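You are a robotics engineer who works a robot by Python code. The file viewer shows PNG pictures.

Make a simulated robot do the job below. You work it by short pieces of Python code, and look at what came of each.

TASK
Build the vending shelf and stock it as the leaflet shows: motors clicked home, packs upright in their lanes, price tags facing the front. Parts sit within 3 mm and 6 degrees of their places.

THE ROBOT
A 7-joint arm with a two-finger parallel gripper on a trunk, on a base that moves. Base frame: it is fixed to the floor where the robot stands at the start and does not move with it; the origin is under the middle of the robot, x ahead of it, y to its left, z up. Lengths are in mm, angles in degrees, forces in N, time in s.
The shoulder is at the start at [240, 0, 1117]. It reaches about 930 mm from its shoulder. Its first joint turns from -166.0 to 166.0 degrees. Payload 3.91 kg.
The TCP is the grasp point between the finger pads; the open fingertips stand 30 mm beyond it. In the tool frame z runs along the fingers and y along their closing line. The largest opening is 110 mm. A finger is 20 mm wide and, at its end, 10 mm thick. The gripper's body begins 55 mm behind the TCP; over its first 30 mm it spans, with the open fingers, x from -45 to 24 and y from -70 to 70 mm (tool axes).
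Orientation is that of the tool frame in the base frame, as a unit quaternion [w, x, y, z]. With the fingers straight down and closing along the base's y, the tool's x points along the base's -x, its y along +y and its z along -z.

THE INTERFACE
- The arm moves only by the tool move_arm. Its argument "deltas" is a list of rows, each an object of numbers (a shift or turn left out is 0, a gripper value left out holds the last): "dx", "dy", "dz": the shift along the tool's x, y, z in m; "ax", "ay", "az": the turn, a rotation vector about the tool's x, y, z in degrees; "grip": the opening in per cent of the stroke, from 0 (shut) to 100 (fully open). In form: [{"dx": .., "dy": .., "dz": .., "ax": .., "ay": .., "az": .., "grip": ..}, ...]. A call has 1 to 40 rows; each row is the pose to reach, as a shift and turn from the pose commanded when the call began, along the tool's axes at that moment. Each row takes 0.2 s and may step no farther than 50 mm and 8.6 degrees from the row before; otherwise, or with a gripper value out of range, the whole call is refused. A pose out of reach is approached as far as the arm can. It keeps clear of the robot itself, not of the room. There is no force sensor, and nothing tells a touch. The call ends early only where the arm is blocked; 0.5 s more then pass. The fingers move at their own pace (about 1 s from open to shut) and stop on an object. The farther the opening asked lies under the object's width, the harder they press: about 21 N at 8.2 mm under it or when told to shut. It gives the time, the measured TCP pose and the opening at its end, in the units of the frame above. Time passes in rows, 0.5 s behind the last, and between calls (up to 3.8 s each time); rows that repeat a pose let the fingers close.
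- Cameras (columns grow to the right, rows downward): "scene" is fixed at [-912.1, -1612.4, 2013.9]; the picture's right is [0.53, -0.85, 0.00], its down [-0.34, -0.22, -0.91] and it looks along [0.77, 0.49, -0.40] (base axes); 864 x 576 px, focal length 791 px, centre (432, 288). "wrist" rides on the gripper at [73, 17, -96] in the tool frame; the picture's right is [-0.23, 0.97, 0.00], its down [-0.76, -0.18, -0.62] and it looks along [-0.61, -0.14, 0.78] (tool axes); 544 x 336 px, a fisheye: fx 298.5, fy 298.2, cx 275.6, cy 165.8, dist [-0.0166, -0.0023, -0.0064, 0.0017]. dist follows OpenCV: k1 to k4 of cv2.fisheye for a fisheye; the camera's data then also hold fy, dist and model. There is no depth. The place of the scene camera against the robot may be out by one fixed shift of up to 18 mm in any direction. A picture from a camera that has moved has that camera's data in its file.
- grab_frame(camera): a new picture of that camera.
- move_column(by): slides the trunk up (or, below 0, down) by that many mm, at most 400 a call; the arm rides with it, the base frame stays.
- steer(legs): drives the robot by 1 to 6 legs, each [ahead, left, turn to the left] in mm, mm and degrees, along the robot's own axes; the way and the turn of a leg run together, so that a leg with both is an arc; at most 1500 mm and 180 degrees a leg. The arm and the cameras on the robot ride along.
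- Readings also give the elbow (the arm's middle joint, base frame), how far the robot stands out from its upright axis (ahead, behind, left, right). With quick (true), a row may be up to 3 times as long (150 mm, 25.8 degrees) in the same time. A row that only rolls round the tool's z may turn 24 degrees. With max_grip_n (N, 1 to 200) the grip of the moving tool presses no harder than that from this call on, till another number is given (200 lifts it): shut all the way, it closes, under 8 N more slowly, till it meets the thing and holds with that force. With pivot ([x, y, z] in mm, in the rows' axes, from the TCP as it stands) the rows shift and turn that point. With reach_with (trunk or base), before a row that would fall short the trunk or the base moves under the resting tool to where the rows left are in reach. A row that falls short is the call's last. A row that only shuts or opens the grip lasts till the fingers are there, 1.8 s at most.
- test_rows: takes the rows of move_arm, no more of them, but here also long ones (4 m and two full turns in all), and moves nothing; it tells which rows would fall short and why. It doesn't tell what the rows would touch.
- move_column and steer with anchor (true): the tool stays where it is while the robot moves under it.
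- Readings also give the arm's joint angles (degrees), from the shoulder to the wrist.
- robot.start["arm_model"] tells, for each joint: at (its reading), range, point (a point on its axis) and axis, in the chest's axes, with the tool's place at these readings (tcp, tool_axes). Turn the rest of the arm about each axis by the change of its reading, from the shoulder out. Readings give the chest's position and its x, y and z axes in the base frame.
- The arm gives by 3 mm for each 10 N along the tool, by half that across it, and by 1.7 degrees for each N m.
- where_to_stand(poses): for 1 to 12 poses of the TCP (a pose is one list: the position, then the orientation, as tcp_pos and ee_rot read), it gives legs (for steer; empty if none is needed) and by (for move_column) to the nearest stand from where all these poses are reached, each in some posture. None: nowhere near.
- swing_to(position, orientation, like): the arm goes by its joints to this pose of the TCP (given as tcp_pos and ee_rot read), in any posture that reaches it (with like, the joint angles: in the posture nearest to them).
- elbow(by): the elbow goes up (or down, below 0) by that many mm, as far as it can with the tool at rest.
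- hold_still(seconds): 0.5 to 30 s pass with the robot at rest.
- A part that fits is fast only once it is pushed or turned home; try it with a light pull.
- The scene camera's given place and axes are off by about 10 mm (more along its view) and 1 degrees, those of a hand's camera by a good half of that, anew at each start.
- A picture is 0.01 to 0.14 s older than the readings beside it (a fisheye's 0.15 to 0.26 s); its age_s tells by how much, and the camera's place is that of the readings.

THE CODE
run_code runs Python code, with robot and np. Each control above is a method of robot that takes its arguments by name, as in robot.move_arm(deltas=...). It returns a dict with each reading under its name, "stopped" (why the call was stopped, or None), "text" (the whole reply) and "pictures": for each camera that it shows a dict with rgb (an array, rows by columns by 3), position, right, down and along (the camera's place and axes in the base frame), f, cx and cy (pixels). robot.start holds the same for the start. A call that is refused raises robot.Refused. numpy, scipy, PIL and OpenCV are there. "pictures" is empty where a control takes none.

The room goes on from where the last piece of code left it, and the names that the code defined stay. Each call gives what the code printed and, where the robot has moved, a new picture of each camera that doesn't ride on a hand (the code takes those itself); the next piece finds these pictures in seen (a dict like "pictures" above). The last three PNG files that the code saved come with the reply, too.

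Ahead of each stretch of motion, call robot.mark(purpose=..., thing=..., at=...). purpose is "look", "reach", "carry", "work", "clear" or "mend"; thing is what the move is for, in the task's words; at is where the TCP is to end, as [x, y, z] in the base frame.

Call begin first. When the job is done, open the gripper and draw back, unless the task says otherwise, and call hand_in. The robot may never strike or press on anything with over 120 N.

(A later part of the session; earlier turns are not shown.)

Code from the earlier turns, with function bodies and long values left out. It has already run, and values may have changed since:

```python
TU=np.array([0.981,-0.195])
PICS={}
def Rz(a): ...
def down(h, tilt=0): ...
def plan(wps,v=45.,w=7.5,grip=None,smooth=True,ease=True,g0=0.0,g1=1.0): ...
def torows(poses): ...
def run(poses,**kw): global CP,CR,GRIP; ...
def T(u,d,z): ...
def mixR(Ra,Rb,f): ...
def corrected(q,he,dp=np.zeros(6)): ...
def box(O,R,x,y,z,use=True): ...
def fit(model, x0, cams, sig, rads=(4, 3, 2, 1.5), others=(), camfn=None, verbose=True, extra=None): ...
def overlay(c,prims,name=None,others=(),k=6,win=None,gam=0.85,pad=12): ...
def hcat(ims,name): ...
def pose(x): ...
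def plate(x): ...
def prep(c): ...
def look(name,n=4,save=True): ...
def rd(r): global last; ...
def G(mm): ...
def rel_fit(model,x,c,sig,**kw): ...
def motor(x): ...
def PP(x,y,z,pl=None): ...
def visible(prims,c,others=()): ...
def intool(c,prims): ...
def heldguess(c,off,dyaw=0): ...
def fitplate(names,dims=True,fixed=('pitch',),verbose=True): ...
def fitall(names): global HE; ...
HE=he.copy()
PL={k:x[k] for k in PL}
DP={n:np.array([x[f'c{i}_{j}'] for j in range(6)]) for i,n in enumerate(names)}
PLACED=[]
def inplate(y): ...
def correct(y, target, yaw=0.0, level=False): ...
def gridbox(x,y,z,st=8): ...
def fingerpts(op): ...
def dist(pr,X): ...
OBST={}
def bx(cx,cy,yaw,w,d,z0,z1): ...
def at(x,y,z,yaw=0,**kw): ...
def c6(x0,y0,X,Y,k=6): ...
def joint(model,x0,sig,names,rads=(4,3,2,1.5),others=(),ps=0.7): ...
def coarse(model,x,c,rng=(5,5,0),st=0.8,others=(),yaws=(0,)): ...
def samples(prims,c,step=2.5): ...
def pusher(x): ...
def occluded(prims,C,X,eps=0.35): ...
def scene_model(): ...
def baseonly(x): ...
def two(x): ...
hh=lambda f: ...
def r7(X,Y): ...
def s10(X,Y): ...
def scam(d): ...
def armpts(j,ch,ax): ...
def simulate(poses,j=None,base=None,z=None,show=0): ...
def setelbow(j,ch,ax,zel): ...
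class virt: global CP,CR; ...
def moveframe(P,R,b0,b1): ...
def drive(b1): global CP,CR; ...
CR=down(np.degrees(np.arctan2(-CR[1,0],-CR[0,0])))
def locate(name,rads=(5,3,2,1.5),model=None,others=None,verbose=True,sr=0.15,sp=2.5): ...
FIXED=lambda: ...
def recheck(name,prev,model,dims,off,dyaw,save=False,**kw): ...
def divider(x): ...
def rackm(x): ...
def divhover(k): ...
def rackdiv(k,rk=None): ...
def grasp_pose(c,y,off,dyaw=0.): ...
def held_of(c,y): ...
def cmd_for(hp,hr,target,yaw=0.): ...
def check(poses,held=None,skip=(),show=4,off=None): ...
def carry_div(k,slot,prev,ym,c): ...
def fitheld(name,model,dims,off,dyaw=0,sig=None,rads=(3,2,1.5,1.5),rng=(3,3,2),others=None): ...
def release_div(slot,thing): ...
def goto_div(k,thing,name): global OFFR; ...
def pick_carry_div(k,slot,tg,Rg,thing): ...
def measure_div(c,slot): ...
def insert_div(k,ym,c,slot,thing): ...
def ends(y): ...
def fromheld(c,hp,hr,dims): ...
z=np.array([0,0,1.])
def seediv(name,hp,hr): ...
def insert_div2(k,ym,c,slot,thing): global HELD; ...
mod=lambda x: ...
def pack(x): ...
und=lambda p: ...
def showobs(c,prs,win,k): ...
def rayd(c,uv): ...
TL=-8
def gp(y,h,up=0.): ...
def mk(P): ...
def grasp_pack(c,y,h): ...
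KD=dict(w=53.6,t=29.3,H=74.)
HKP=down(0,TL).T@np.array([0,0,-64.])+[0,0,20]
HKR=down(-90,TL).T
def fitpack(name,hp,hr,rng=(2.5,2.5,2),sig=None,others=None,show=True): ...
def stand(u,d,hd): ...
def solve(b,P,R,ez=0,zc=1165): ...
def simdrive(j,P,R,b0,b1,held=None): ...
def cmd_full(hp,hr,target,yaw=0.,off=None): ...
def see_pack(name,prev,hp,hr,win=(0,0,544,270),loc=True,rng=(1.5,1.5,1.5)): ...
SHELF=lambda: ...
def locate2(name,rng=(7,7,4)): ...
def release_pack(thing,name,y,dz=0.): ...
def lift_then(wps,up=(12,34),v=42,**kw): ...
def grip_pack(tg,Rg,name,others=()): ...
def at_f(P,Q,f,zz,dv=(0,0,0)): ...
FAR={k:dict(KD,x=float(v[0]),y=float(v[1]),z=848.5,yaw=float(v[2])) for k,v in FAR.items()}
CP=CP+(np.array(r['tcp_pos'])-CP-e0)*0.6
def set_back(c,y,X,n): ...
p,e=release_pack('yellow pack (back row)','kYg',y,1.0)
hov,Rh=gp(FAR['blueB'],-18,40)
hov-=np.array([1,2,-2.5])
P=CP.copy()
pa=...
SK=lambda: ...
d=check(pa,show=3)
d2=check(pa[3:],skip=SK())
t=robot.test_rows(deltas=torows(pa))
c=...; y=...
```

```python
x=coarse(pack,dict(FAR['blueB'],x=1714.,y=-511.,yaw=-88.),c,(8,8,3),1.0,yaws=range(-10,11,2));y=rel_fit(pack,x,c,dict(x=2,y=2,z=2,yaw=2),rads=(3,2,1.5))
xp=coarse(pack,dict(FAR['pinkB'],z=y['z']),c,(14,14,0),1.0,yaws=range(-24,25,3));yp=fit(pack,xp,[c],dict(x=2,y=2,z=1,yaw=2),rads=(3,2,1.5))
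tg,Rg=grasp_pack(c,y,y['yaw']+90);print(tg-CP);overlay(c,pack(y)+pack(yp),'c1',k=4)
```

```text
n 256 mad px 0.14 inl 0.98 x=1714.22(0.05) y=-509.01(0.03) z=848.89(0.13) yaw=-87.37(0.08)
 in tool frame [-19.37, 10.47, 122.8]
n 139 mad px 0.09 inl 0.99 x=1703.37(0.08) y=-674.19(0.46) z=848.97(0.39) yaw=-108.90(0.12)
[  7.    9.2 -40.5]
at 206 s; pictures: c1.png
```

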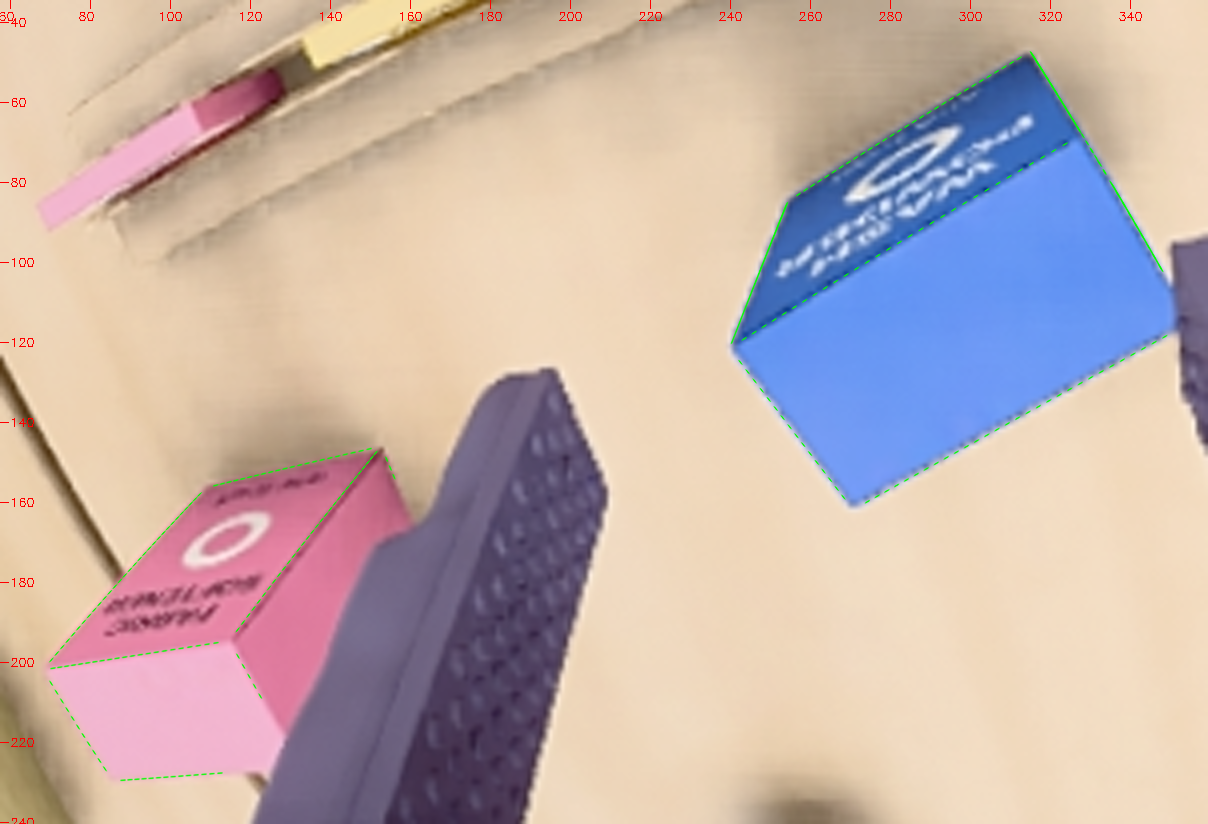

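```python
FAR['pinkB']=dict(yp,z=848.5);OBST['pinkB']=pack(FAR['pinkB']);OBST['blueB']=pack(dict(y,z=848.5))
def grip_pack2(tg,Rg,name,others=(),hk=None):
    tg=tg+z*0.5;pa=plan([(tg+z*27,Rg),(tg,Rg)],v=18,w=8,grip=G(65),g0=0.5)
    with virt(CP,CR): pass
    r=run(pa+[(tg,Rg,G(43))]);look(name,save=False)
    c,y=fitpack(name,*(hk or (HKP,HKR)),rng=(3,3,3),others=list(others));hp,hr=held_of(c,y);return r,hp,hr
r,hp,hr=grip_pack2(tg,Rg,'kCb');OBST.pop('blueB',None)
OFF=np.array([3.0,1.0,2.5])
tg,Rg=cmd_full(hp,hr,(70,78,72));P=CP.copy();top=tg[2]+22
pa=plan([(P+z*35,None),(at_f(P,T(1200,130,0),.5,top-15),mixR(CR,Rg,.12)),(T(1160,110,top),mixR(CR,Rg,.3)),(T(950,76,top),mixR(CR,Rg,.6)),(T(700,52,top),mixR(CR,Rg,.9)),(at_f(tg,T(700,52,0),.1,top-4),Rg),(tg,Rg)],v=46)
d=check(pa,PICS['kCb']['held'],show=6);simulate(pa)
t=robot.test_rows(deltas=torows(pa));print(t['text'][:300])
if d>5 and 50<r['opening']<55 and 'every row' in t['text']:
    robot.mark(purpose='carry',thing='blue pack (front row)',at=(tg-z*72).round().tolist())
    r=run(pa);c,y=see_pack('kCc','kCb',hp,hr)
```

```text
t 208.1 stop None tcp [1717.7, -507.8, 933.4] op 52.8 j [-73.6, 92.8, 96.7, 86.5, 79.2, 80.7, 69.5] elb [1826.4, -158.2, 1177.5] base [1537.2, 251.4, -96.3] chz 1161.8
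rows 7 err [ 0.1  1.8 -1.4] [0.11, 0.29, 0.05]
kCb noise 6.7 camtool-cmd [-1.5, 0.82, -1.45] [-0.04, 0.48, -0.15]
n 230 mad px 0.2 inl 0.97 x=1715.54(0.05) y=-509.15(0.07) z=847.79(0.10) yaw=92.86(0.08) rx=0.20(0.05) ry=0.03(0.08)
 in tool frame [-11.29, -0.39, 84.77]
 in plate [865.42, -143.82, -13.3] [104.91, 0.03, 0.2]
clear [(('blue pack (back row)', 'held'), (7.9, 21)), (('pink pack (back row)', 'held'), (17.4, 21)), (('div105', 'held'), (24.9, 21)), (('div35', 'held'), (24.9, 21)), (('leaflet', 'held'), (39.9, 15)), (('puL', 'held'), (40.5, 21))]
arm clear (92, 'leaflet', 21) err 0.0 jmin [-94.1  94.8  78.1  86.8  64.4  78.5  61.1] jmax [ 22.  108.5  96.  143.   77.9  88.   77.9]
every row is in reach
t 213.0 stop None tcp [981.6, -126.1, 1016.5] op 52.6 j [21.8, 103.2, 95.1, 89.4, 69.5, 83.4, 76.2] elb [1312.6, -279.7, 1239.3] base [1537.2, 251.4, -96.3] chz 1162.2
rows 22 err [0.4 1.4 0.4] [-0.34, 0.18, 0.14]
kCc noise 4.6 camtool-cmd [0.57, 1.14, 0.29] [-0.45, 0.15, 0.02]
n 1163 mad px 0.29 inl 0.79 c0=2.22(0.27) c1=1.04(0.20) c2=0.58(0.21) c3=0.01(0.05) c4=-0.47(0.06) c5=0.23(0.02)
 tool-cmd [3.77, 2.08, 0.63] [-0.44, -0.32, 0.25]
n 229 mad px 0.23 inl 0.91 x=985.20(0.09) y=-125.53(0.05) z=931.16(0.11) yaw=-11.47(0.09) rx=-0.20(0.05) ry=-0.38(0.10)
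 in tool frame [-11.1, -0.43, 84.85]
 in plate [71.09, 78.86, 70.07] [0.58, -0.38, -0.2]
at 213 s; pictures: scene, c1.png
```

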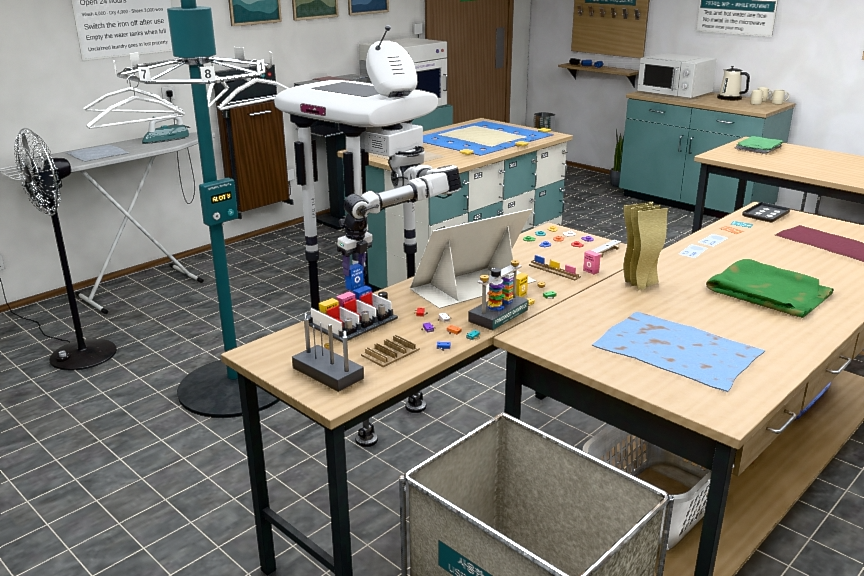

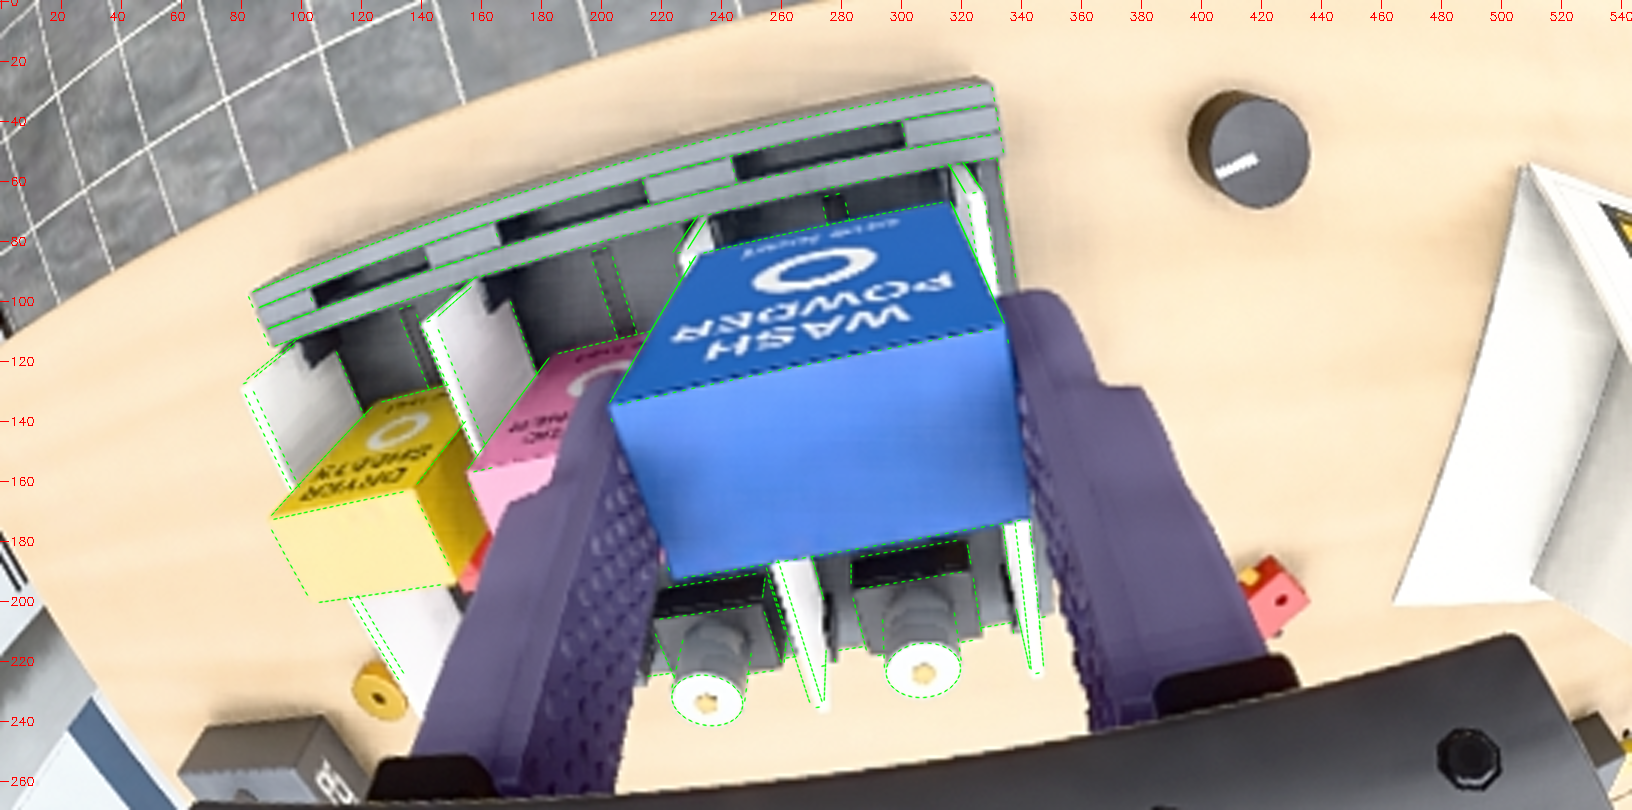

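```python
def set_front(c,y,X,n):
    hp,hr=held_of(c,y)
    P1,R1=correct(y,(X,76.5,56),level=True);P2,_=correct(y,(X,74.2,22),level=True)
    r=run(plan([(P1,R1),(P2,R1)],v=20));c,y=see_pack(n+'e',n+'c',hp,hr);p,e=inplate(y)
    if abs(p[2]-22)>5 or np.abs(e).max()>1.5: return None
    P1,R1=correct(y,(X,73.4,0),level=True)
    r=run([(P1+z*h,R1,None) for h in(17.5,11,4,-1.5)]);c,y=see_pack(n+'f',n+'e',hp,hr);return y
y=set_front(c,y,70,'kC')
```

```text
t 214.3 stop None tcp [978.6, -131.0, 969.2] op 52.6 j [22.0, 99.4, 98.2, 89.2, 72.8, 79.9, 77.4] elb [1309.8, -285.5, 1217.3] base [1537.2, 251.4, -96.3] chz 1162.2
rows 4 err [-1.   1.2  1.2] [-0.26, 0.18, 0.17]
kCe noise 2.4 camtool-cmd [-1.0, 2.08, 1.3] [-0.28, 0.15, 0.13]
n 1334 mad px 0.32 inl 0.79 c0=2.73(0.11) c1=-0.68(0.10) c2=-1.28(0.09) c3=-0.15(0.03) c4=-0.06(0.03) c5=0.26(0.01)
 tool-cmd [2.06, 1.02, 0.13] [-0.44, 0.09, 0.38]
n 229 mad px 0.23 inl 0.92 x=981.02(0.07) y=-130.77(0.05) z=883.15(0.14) yaw=-11.98(0.09) rx=-0.13(0.05) ry=0.32(0.08)
 in tool frame [-10.88, -0.27, 84.32]
 in plate [68.08, 72.87, 22.06] [0.07, 0.32, -0.13]
t 215.5 stop None tcp [980.6, -132.1, 946.4] op 52.6 j [22.0, 97.8, 100.4, 89.8, 74.4, 77.6, 77.2] elb [1307.6, -286.2, 1210.1] base [1537.2, 251.4, -96.3] chz 1164.7
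rows 4 err [-0.5  0.1  1.9] [-0.32, 0.5, 0.4]
kCf noise 4.8 camtool-cmd [1.06, 1.8, 1.67] [-0.39, 0.4, 0.29]
n 1375 mad px 0.34 inl 0.79 c0=1.76(0.08) c1=-1.44(0.09) c2=0.82(0.06) c3=0.06(0.03) c4=0.15(0.03) c5=0.05(0.01)
 tool-cmd [2.62, 0.44, 2.51] [-0.33, 0.55, 0.34]
n 186 mad px 0.12 inl 0.98 x=982.76(0.08) y=-131.46(0.09) z=861.70(0.10) yaw=-12.14(0.09) rx=-0.24(0.08) ry=0.51(0.08)
 in tool frame [-11.32, -0.3, 84.54]
 in plate [69.93, 72.56, 0.61] [-0.09, 0.51, -0.24]
at 216 s; pictures: scene, c1.png
```

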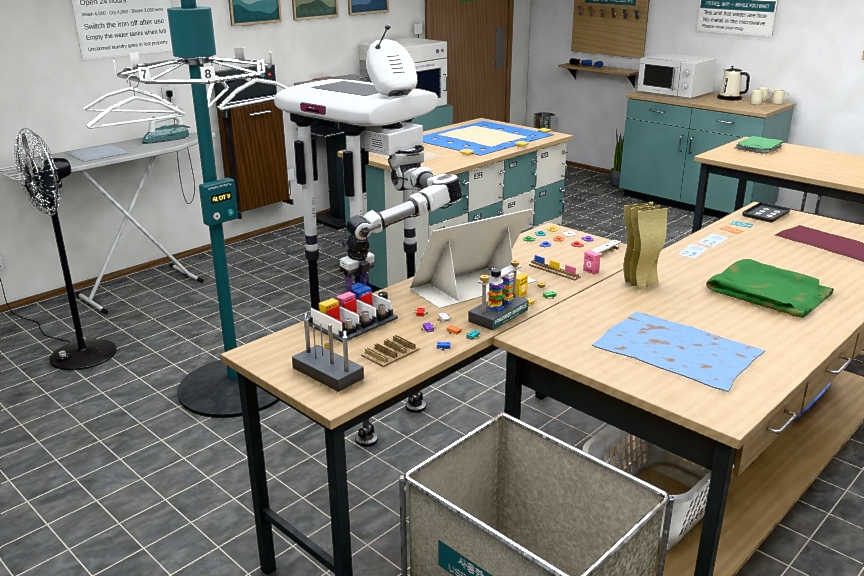

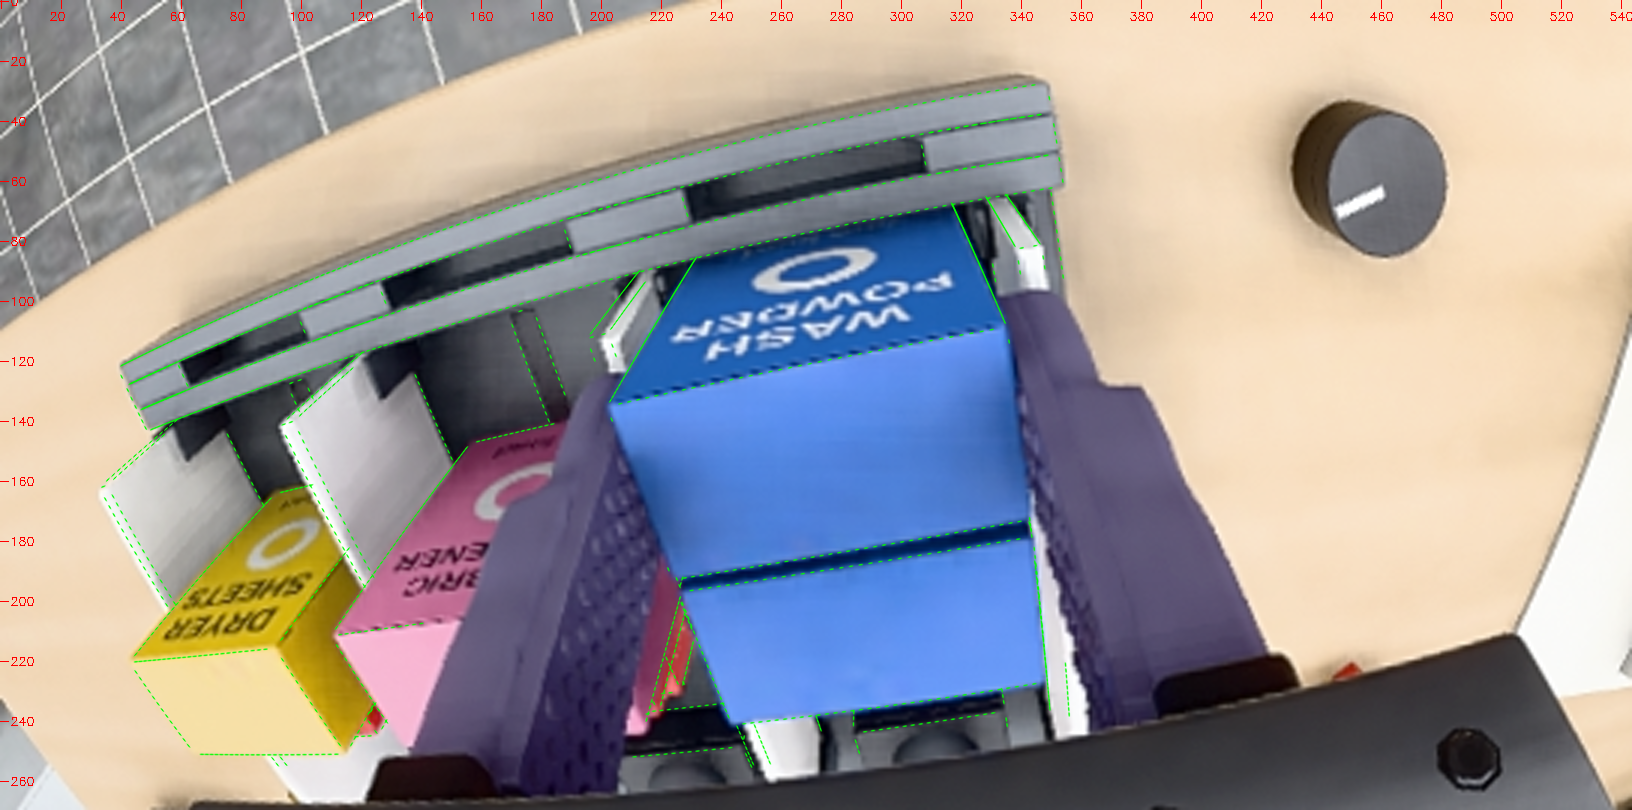

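```python
p,e=release_pack('blue pack (front row)','kCg',y,0.)
b=np.array(last['robot x, y, heading'])
for t in(-8,0,8):
    TL=t;P,R=gp(FAR['pinkB'],-18.9,0);P2,_=gp(FAR['pinkB'],-18.9,100);print(t,solve(b,P,R),solve(b,P2,R,40)[:2])
TL=-8
```

```text
t 216.4 stop None tcp [980.6, -132.3, 946.3] op 58.8 j [22.0, 97.8, 100.4, 89.7, 74.4, 77.6, 77.2] elb [1310.2, -283.4, 1207.9] base [1537.2, 251.4, -96.3] chz 1164.7
rows 1 err [-0.5 -0.1  1.8] [-0.25, 0.42, 0.39]
kCg noise 7.1 camtool-cmd [1.01, 1.64, 1.64] [-0.37, 0.38, 0.31]
n 1352 mad px 0.33 inl 0.78 c0=2.59(0.08) c1=-0.66(0.10) c2=-0.68(0.08) c3=0.02(0.04) c4=0.18(0.03) c5=0.08(0.01)
 tool-cmd [3.38, 0.98, 1.03] [-0.35, 0.56, 0.39]
n 218 mad px 0.16 inl 0.95 x=983.78(0.09) y=-130.47(0.10) z=860.45(0.08) yaw=-12.19(0.09) rx=0.17(0.09) ry=0.28(0.07)
blue pack (front row) [70.7 73.7 -0.6] [-0.1  0.3  0.2]
-8 (array([-28.,  94., 147.,  15.,  27.,  84., 123.]), 6.4, (83, 'vase'), array([1163.,  126., 1161.])) (array([-27., 101., 147.,  12.,  26.,  93., 123.]), 8.1)
0 (array([-36.,  91., 104.,  30.,  77.,  84., 110.]), 0.0, (84, 'vase'), array([1195.,  106., 1165.])) (array([-35.,  97.,  93.,  26.,  84.,  95., 111.]), 0.0)
8 (array([-41.,  91.,  99.,  42.,  91.,  83., 101.]), 0.0, (92, 'leaflet'), array([1216.,   89., 1165.])) (array([-40.,  96.,  91.,  41.,  93.,  93., 103.]), 0.0)
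at 216 s; pictures: scene
```

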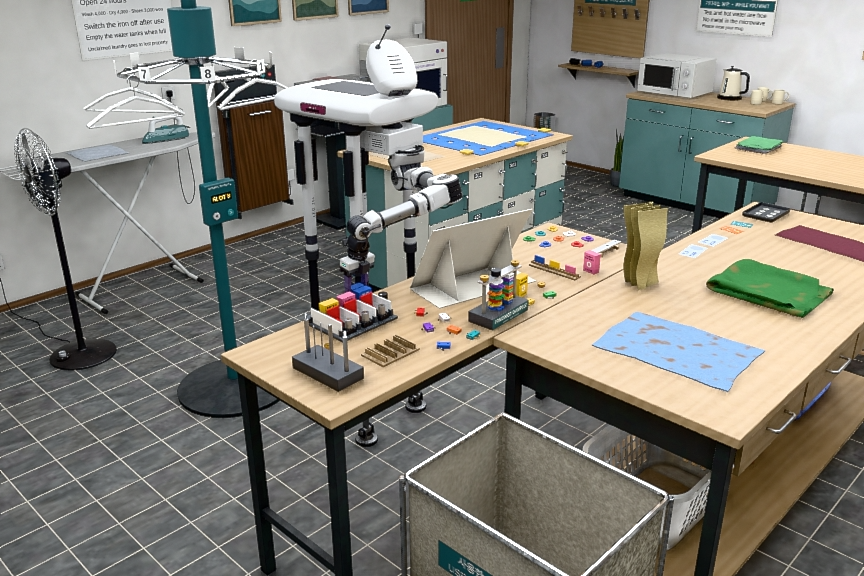

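```python
def setTL(t):
    global TL,HKP,HKR
    TL=t;HKP=down(0,TL).T@np.array([0,0,-64.])+[0,0,20];HKR=down(-90,TL).T
setTL(3);OFF=np.array([3.3,1.0,1.0])
hov,Rh=gp(FAR['pinkB'],-18.9,36);hov-=np.array([0,1,-1.5]);P=CP.copy()
pa=lift_then([(P+z*56+np.r_[TU,0]*10,None),(T(680,45,1015),down(-95,-6)),(T(950,76,1020),down(-70,-3)),(T(1200,140,1020),down(-40,0)),(T(1295,290,1010),down(-22,2)),(at_f(hov,T(1295,290,0),.15,hov[2]+22),Rh),(hov,Rh)],v=46,grip=G(70),g0=0.1,g1=0.4)
d=check(pa,show=3);d2=check(pa[3:],skip=SK());j=simulate(pa)
t=robot.test_rows(deltas=torows(pa+[(hov-z*36,Rh,None)]));print(t['text'][:300])
if d>0.8 and d2>18 and 'every row' in t['text']:
    robot.mark(purpose='reach',thing='pink pack (front row)',at=(hov-z*36).round().tolist());r=run(pa);c=look('kQa')
    x=coarse(pack,FAR['pinkB'],c,(8,8,4),0.8,yaws=(-4,-2,0,2,4));y=rel_fit(pack,x,c,dict(x=2,y=2,z=2,yaw=2),rads=(3,2,1.5))
    tg,Rg=grasp_pack(c,y,y['yaw']+90);print(tg-CP);overlay(c,pack(y),'c1',k=4)
```

```text
clear [(('blue pack (front row)', 'fing'), (1.6, 0)), (('div105', 'fing'), (9.4, 0)), (('div35', 'fing'), (9.4, 0))]
clear [(('pinkB', 'fing'), (19.4, 23)), (('leaflet', 'body'), (59.3, 5)), (('leaflet', 'fing'), (64.3, 5)), (('vase', 'body'), (65.0, 23))]
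arm clear (59, 'leaflet', 0) err 0.0 jmin [-92.7  93.8  81.9  34.8  69.9  76.6  61.7] jmax [ 22.2 108.7  99.5 145.6  83.   87.6 106.4]
every row is in reach
t 222.4 stop None tcp [1702.4, -673.5, 969.3] op 69.9 j [-39.0, 92.6, 95.9, 35.5, 86.1, 87.7, 106.1] elb [1675.2, -307.3, 1178.6] base [1537.2, 251.4, -96.3] chz 1163.5
rows 27 err [ 0.   1.3 -0.7] [-0.24, 0.49, 0.25]
kQa noise 5.5 camtool-cmd [-0.94, 1.7, -1.9] [-0.3, 0.5, -0.0]
n 224 mad px 0.14 inl 0.95 x=1706.33(0.06) y=-674.88(0.05) z=849.47(0.13) yaw=-109.81(0.16)
 in tool frame [0.24, 0.87, 118.72]
[  3.9  -1.4 -34.6]
at 222 s; pictures: scene, w.png, c1.png
```

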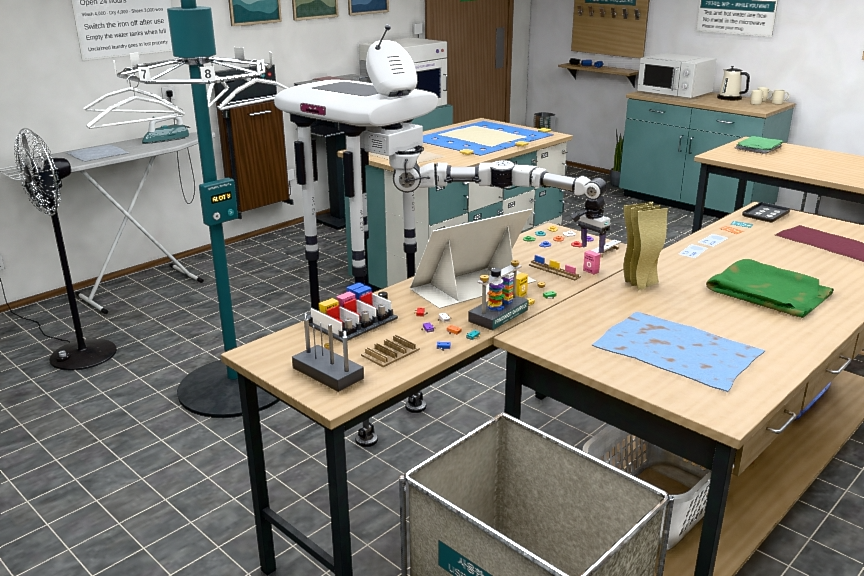

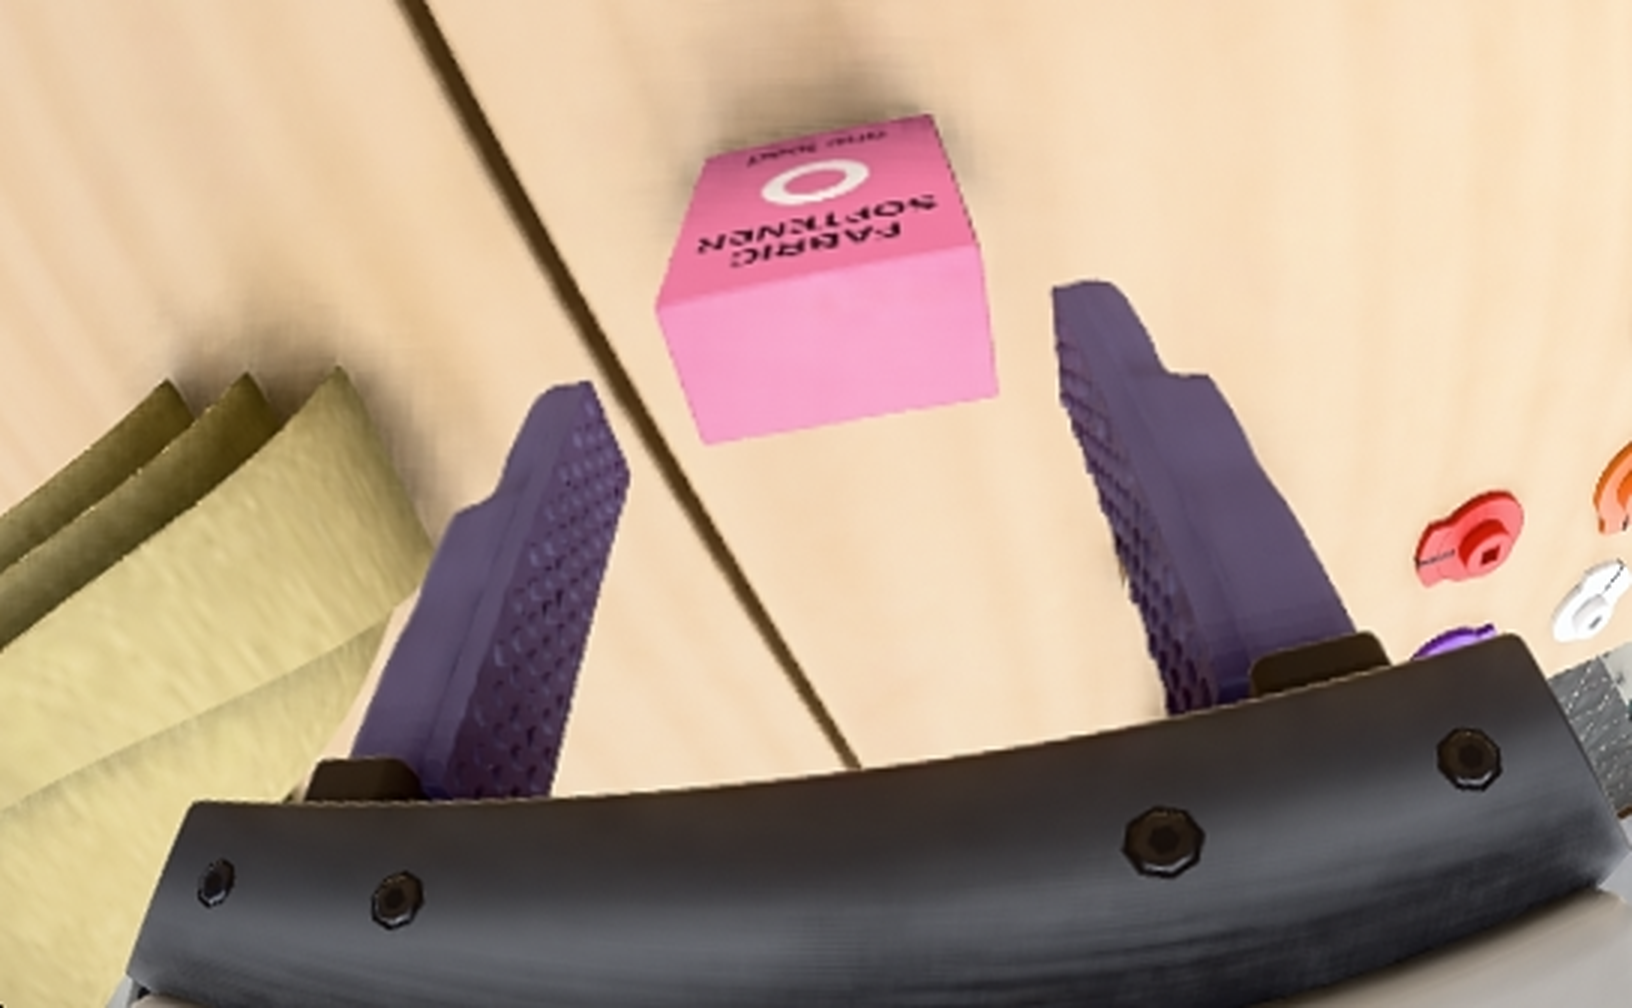

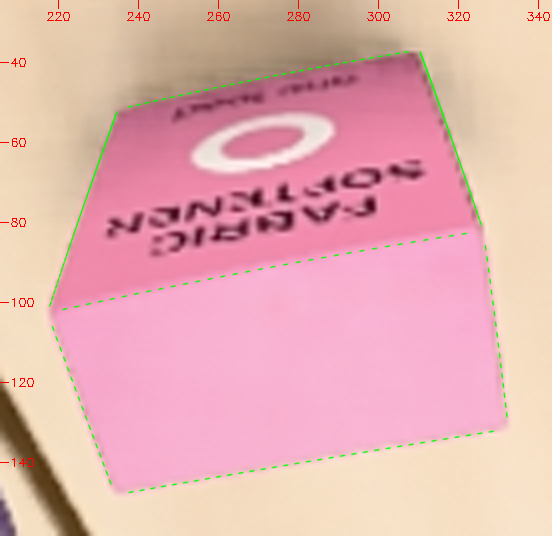

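```python
r,hp,hr=grip_pack(tg-z*.5,Rg,'kQb');OBST.pop('pinkB',None)
OFF=np.array([3.8,1.0,1.5])
tg,Rg=cmd_full(hp,hr,(0,78.5,73));P=CP.copy();top=tg[2]+20
pa=plan([(P+z*30,None),(T(1295,300,top-20),mixR(CR,Rg,.05)),(T(1190,130,top),mixR(CR,Rg,.3)),(T(950,78,top),mixR(CR,Rg,.6)),(T(700,52,top+3),mixR(CR,Rg,.9)),(at_f(tg,T(700,52,0),.07,top-2),Rg),(tg,Rg)],v=46)
d=check(pa,PICS['kQb']['held'],show=6);simulate(pa)
t=robot.test_rows(deltas=torows(pa));print(t['text'][:300])
if d>5 and 50<r['opening']<55 and 'every row' in t['text']:
    robot.mark(purpose='carry',thing='pink pack (front row)',at=(tg-z*73).round().tolist())
    r=run(pa);c,y=see_pack('kQc','kQb',hp,hr)
```

```text
t 224.0 stop None tcp [1706.2, -674.3, 936.3] op 52.1 j [-37.5, 89.9, 96.9, 32.4, 87.0, 85.4, 108.4] elb [1668.6, -310.9, 1158.5] base [1537.2, 251.4, -96.3] chz 1163.4
rows 4 err [-0.1  1.9  0.5] [-0.12, 0.56, 0.34]
kQb noise 4.4 camtool-cmd [-2.03, -0.09, -1.04] [-0.13, 0.44, 0.23]
n 218 mad px 0.13 inl 0.88 x=1705.52(0.06) y=-676.58(0.07) z=848.41(0.10) yaw=70.63(0.15) rx=0.16(0.09) ry=-0.19(0.07)
 in tool frame [3.24, -0.09, 86.34]
 in plate [890.57, -309.66, -12.68] [82.68, -0.19, 0.16]
clear [(('pink pack (back row)', 'held'), (7.3, 26)), (('blue pack (front row)', 'held'), (12.1, 26)), (('blue pack (back row)', 'held'), (14.9, 26)), (('yellow pack (back row)', 'held'), (18.3, 26)), (('div35', 'held'), (25.9, 26)), (('div-35', 'held'), (25.9, 26))]
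arm clear (84, 'vase', 0) err 1.3 jmin [-93.5  91.9  76.7  32.8  71.4  80.2  58.4] jmax [ 35.5 112.7 101.2 147.   86.7  89.3 108.4]
would fall short: row 14, 15 (row 14: joint 4 at its end (1 is at the shoulder); short by 12.0 mm and 1.0 degrees; another posture of the arm reaches the last pose; with reach_with the robot looks for a place from which the rows are in reach)
at 224 s; pictures: scene
```

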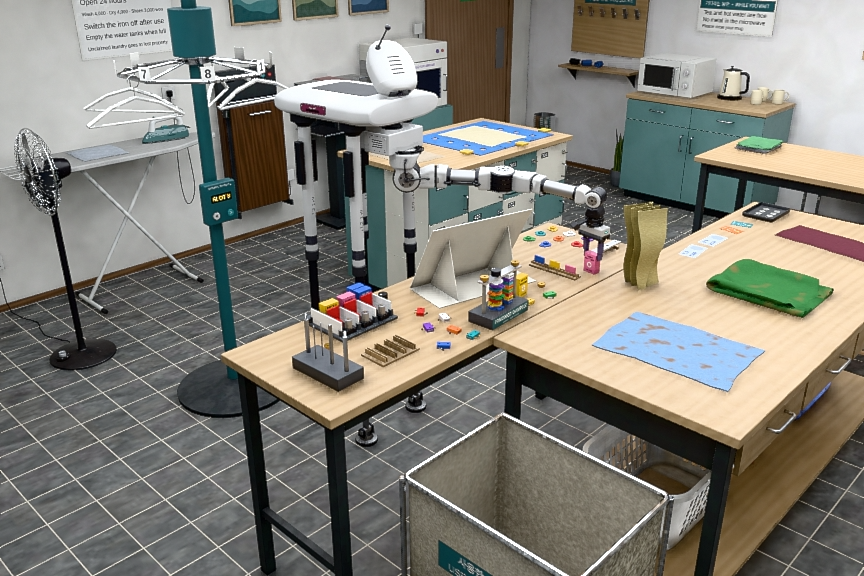

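```python
pa=plan([(P+z*30,None),(T(1295,300,top-20),mixR(CR,Rg,.05)),(T(1190,145,top),mixR(CR,Rg,.3)),(T(950,108,top+4),mixR(CR,Rg,.6)),(T(700,60,top+4),mixR(CR,Rg,.9)),(at_f(tg,T(700,52,0),.07,top-2),Rg),(tg,Rg)],v=46)
d=check(pa,PICS['kQb']['held'],show=2);d2=check(pa,PICS['kQb']['held'],skip=SK());simulate(pa)
t=robot.test_rows(deltas=torows(pa));print(t['text'][:300])
if d>5 and d2>20 and 'every row' in t['text']:
    robot.mark(purpose='carry',thing='pink pack (front row)',at=(tg-z*73).round().tolist())
    r=run(pa);c,y=see_pack('kQc','kQb',hp,hr)
```

```text
clear [(('pink pack (back row)', 'held'), (7.3, 26)), (('blue pack (front row)', 'held'), (12.1, 26))]
clear [(('leaflet', 'held'), (28.8, 17)), (('leaflet', 'fing'), (54.6, 16)), (('leaflet', 'body'), (60.4, 15)), (('vase', 'body'), (63.2, 0))]
arm clear (84, 'vase', 0) err 0.0 jmin [-90.6  91.9  78.3  32.8  72.2  81.4  60.2] jmax [ 35.4 111.7 100.3 142.2  86.7  89.3 108.4]
every row is in reach
t 230.0 stop None tcp [914.3, -105.9, 1018.9] op 52.1 j [34.5, 103.0, 97.2, 78.0, 79.2, 86.4, 74.0] elb [1252.2, -231.0, 1239.8] base [1537.2, 251.4, -96.3] chz 1164.0
rows 27 err [ 2.1  4.7 -0.1] [-0.3, 0.43, 0.25]
kQc noise 1.8 camtool-cmd [4.17, 4.99, -1.13] [-0.29, 0.41, 0.18]
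n 1180 mad px 0.27 inl 0.82 c0=0.71(0.18) c1=-0.72(0.15) c2=-0.32(0.10) c3=-0.09(0.04) c4=-0.12(0.04) c5=0.24(0.02)
 tool-cmd [5.34, 4.01, -1.41] [-0.38, 0.28, 0.42]
n 233 mad px 0.38 inl 0.73 x=917.37(0.08) y=-108.31(0.06) z=932.57(0.12) yaw=-10.69(0.10) rx=-1.33(0.06) ry=-0.31(0.08)
 in tool frame [3.59, 0.46, 84.93]
 in plate [1.15, 81.55, 71.48] [1.36, -0.31, -1.33]
at 230 s; pictures: scene, c1.png
```

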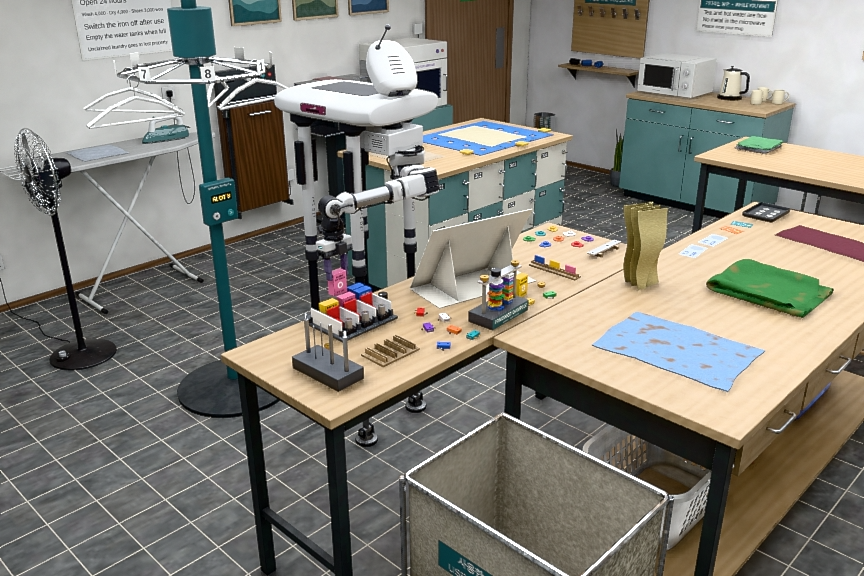

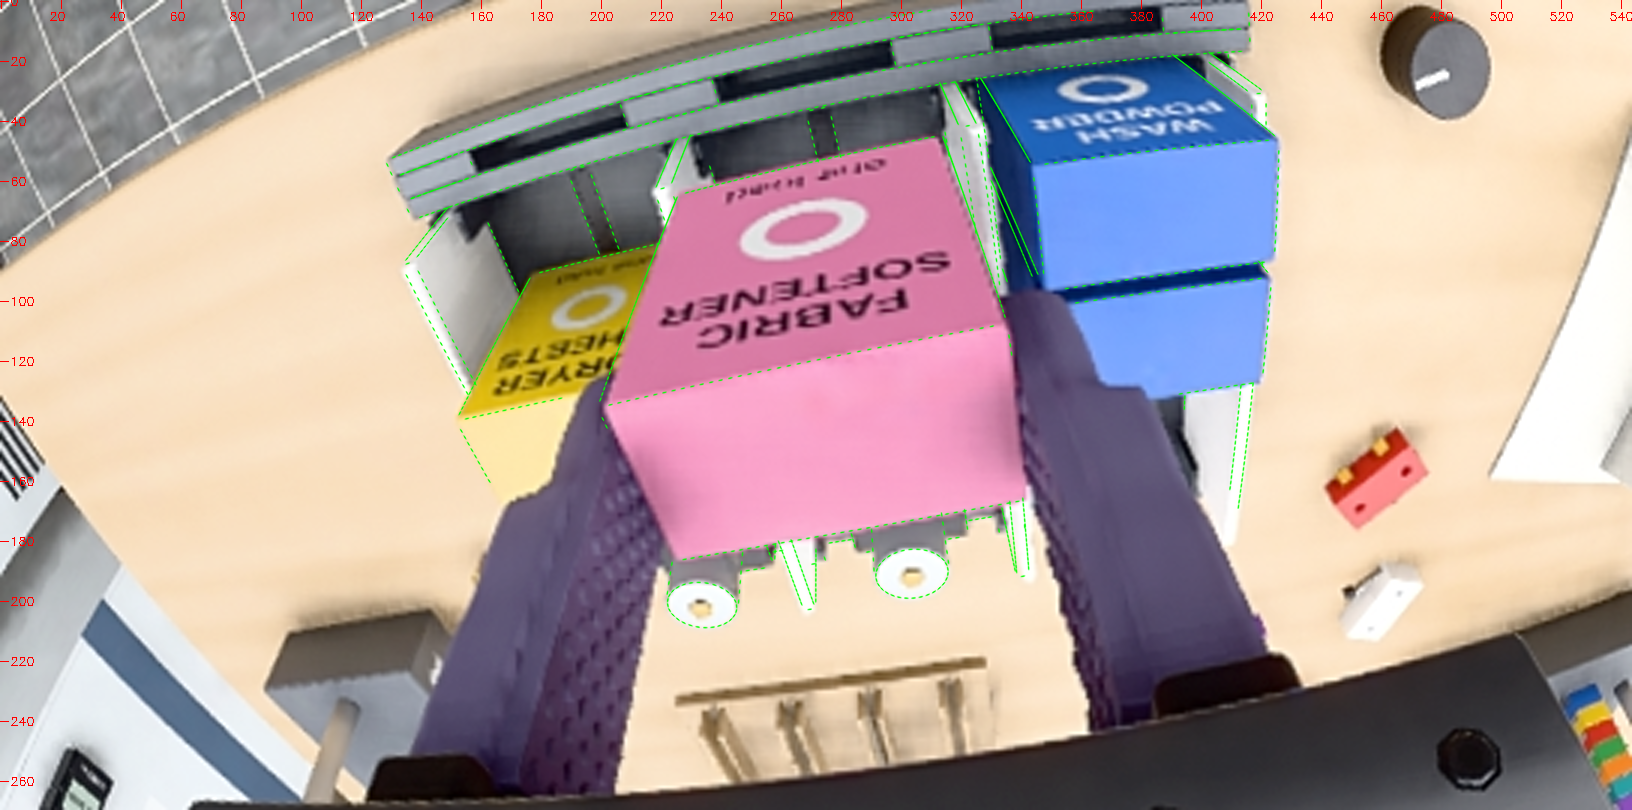

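```python
for n in('kQb','kQc'):
    q=dict(PICS[n]);q['held']=None;cc=prep(corrected(q,HE,DP.get(n,np.zeros(6))));x=fromheld(cc,hp,hr,KD)
    yy=rel_fit(pack,x,cc,dict(x=1,y=1,z=1,yaw=.5,rx=.5,ry=.3),rads=(1.5,1.5),others=[]);print(inplate(yy))
    if n=='kQb': a=overlay(cc,pack(x),None,k=5)
b=overlay(cc,pack(x),None,k=5);hcat([a,b],'c1');print(inplate(x))
```

```text
n 197 mad px 0.11 inl 0.96 x=1705.48(0.06) y=-676.55(0.07) z=848.31(0.10) yaw=70.47(0.14) rx=0.35(0.09) ry=-0.26(0.07)
 in tool frame [3.3, -0.08, 86.43]
(array([ 890.5, -309.6,  -12.8]), array([82.5, -0.3,  0.3]))
n 194 mad px 0.17 inl 0.92 x=917.07(0.07) y=-108.37(0.05) z=931.37(0.10) yaw=-11.33(0.12) rx=-0.13(0.07) ry=-0.13(0.07)
 in tool frame [3.54, 0.18, 86.14]
(array([ 0.9, 81.4, 70.3]), array([ 0.7, -0.1, -0.1]))
(array([ 0.6, 81.1, 70.1]), array([ 0.8,  0.2, -0.4]))
at 230 s; pictures: c1.png
```

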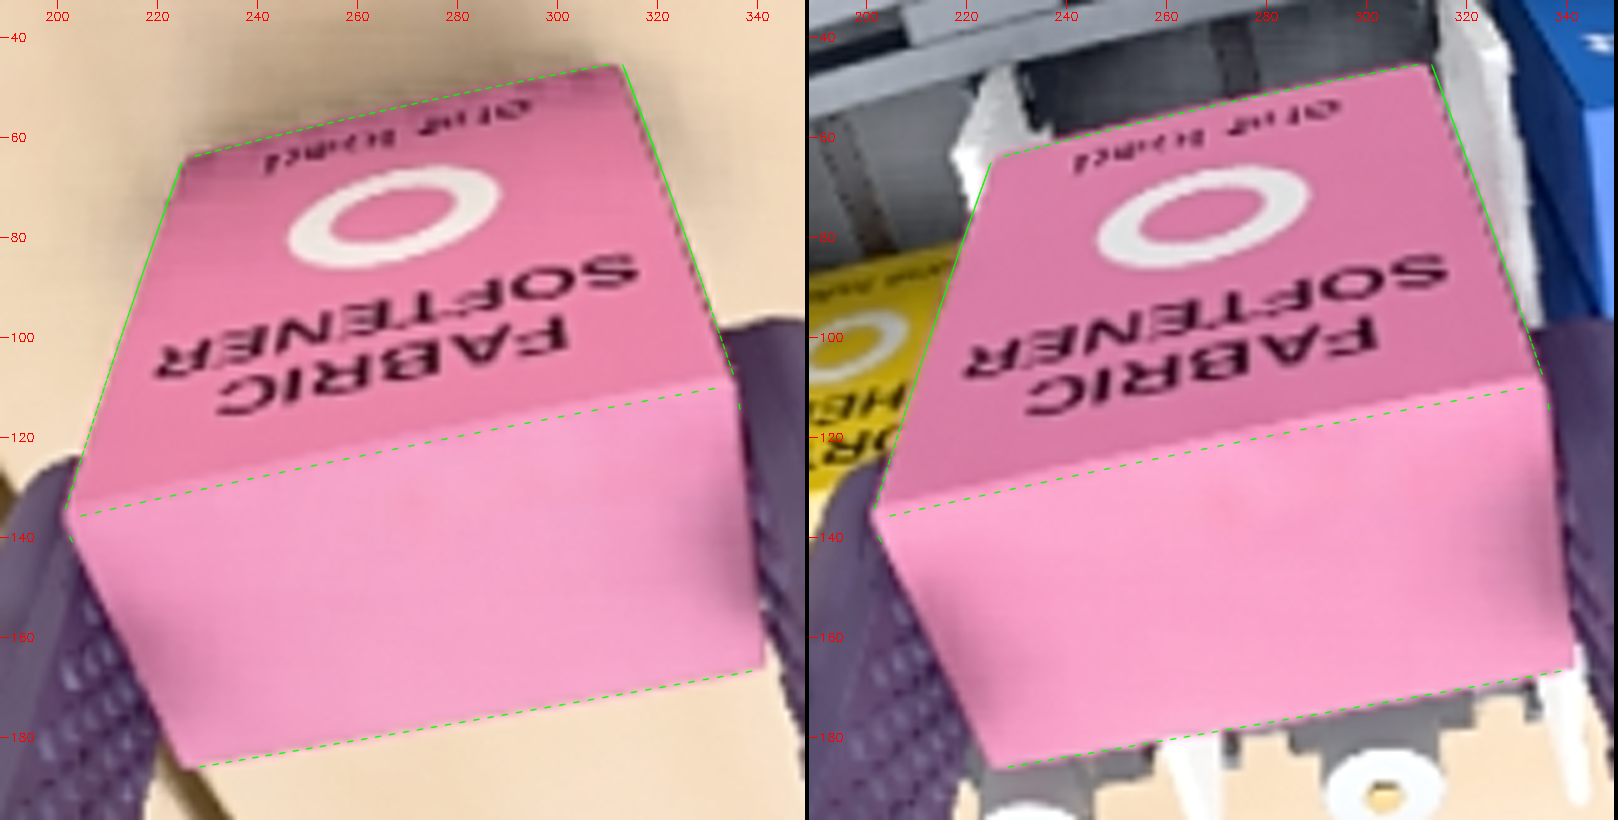

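```python
def fitpack2(name,hp,hr):
    q=dict(PICS[name]);q['held']=None;c=prep(corrected(q,HE,DP.get(name,np.zeros(6))));x=fromheld(c,hp,hr,KD)
    y=rel_fit(pack,x,c,dict(x=1,y=1,z=1,yaw=.5,rx=.5,ry=.3),rads=(1.5,1.5),others=plate(PL)[1:]+sum(PLACED,[]))
    PICS[name]['held']=intool(c,pack(y));p,e=inplate(y);print(' in plate',p.round(2).tolist(),e.round(2).tolist());return c,y
def see_pack(name,prev,hp,hr,win=(0,0,544,270)):
    look(name,save=False);PICS[name]['held']=PICS[prev]['held'];locate2(name)
    c,y=fitpack2(name,hp,hr);overlay(dict(c,held=None),SHELF()+pack(y),'c1',k=3,win=win);return c,y
c,y=fitpack2('kQc',hp,hr)
y=set_front(c,y,0,'kQ')
```

```text
n 194 mad px 0.17 inl 0.92 x=917.07(0.07) y=-108.37(0.05) z=931.37(0.10) yaw=-11.33(0.12) rx=-0.13(0.07) ry=-0.13(0.07)
 in tool frame [3.54, 0.18, 86.14]
 in plate [0.87, 81.43, 70.28] [0.72, -0.13, -0.13]
t 231.2 stop None tcp [910.4, -116.4, 971.0] op 52.1 j [34.7, 99.3, 100.0, 77.1, 82.2, 83.0, 75.7] elb [1250.8, -235.1, 1219.0] base [1537.2, 251.4, -96.3] chz 1164.0
rows 4 err [0.4 1.3 0.3] [-0.47, 0.3, -0.17]
kQe noise 8.7 camtool-cmd [1.64, 2.51, 0.73] [-0.46, 0.23, -0.12]
n 1513 mad px 0.3 inl 0.76 c0=1.06(0.11) c1=-0.96(0.08) c2=0.09(0.06) c3=-0.16(0.03) c4=-0.05(0.03) c5=0.24(0.01)
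 tool-cmd [3.05, 1.18, 0.99] [-0.62, 0.19, 0.12]
n 171 mad px 0.19 inl 0.95 x=911.82(0.07) y=-118.42(0.06) z=884.93(0.12) yaw=-12.47(0.15) rx=0.05(0.09) ry=0.24(0.08)
 in tool frame [3.39, -0.5, 86.72]
 in plate [-2.17, 70.5, 23.84] [-0.42, 0.24, 0.05]
t 232.5 stop None tcp [911.0, -114.3, 947.9] op 52.1 j [35.0, 97.5, 101.4, 77.2, 83.5, 81.4, 74.8] elb [1249.7, -233.0, 1203.6] base [1537.2, 251.4, -96.3] chz 1163.5
rows 4 err [-1.4  0.9  2.6] [-0.39, 0.37, 0.06]
kQf noise 6.7 camtool-cmd [-1.02, 0.05, 1.35] [-0.37, 0.38, -0.13]
n 1593 mad px 0.31 inl 0.76 c0=2.15(0.09) c1=0.64(0.06) c2=-0.08(0.05) c3=-0.22(0.02) c4=-0.11(0.02) c5=0.36(0.01)
 tool-cmd [1.72, 0.18, 1.48] [-0.59, 0.27, 0.23]
n 142 mad px 0.11 inl 0.99 x=912.99(0.09) y=-117.60(0.14) z=860.36(0.10) yaw=-12.05(0.17) rx=-0.65(0.16) ry=0.11(0.08)
 in tool frame [2.8, -0.47, 86.47]
 in plate [-1.19, 71.55, -0.73] [-0.0, 0.11, -0.65]
at 232 s; pictures: scene, c1.png
```

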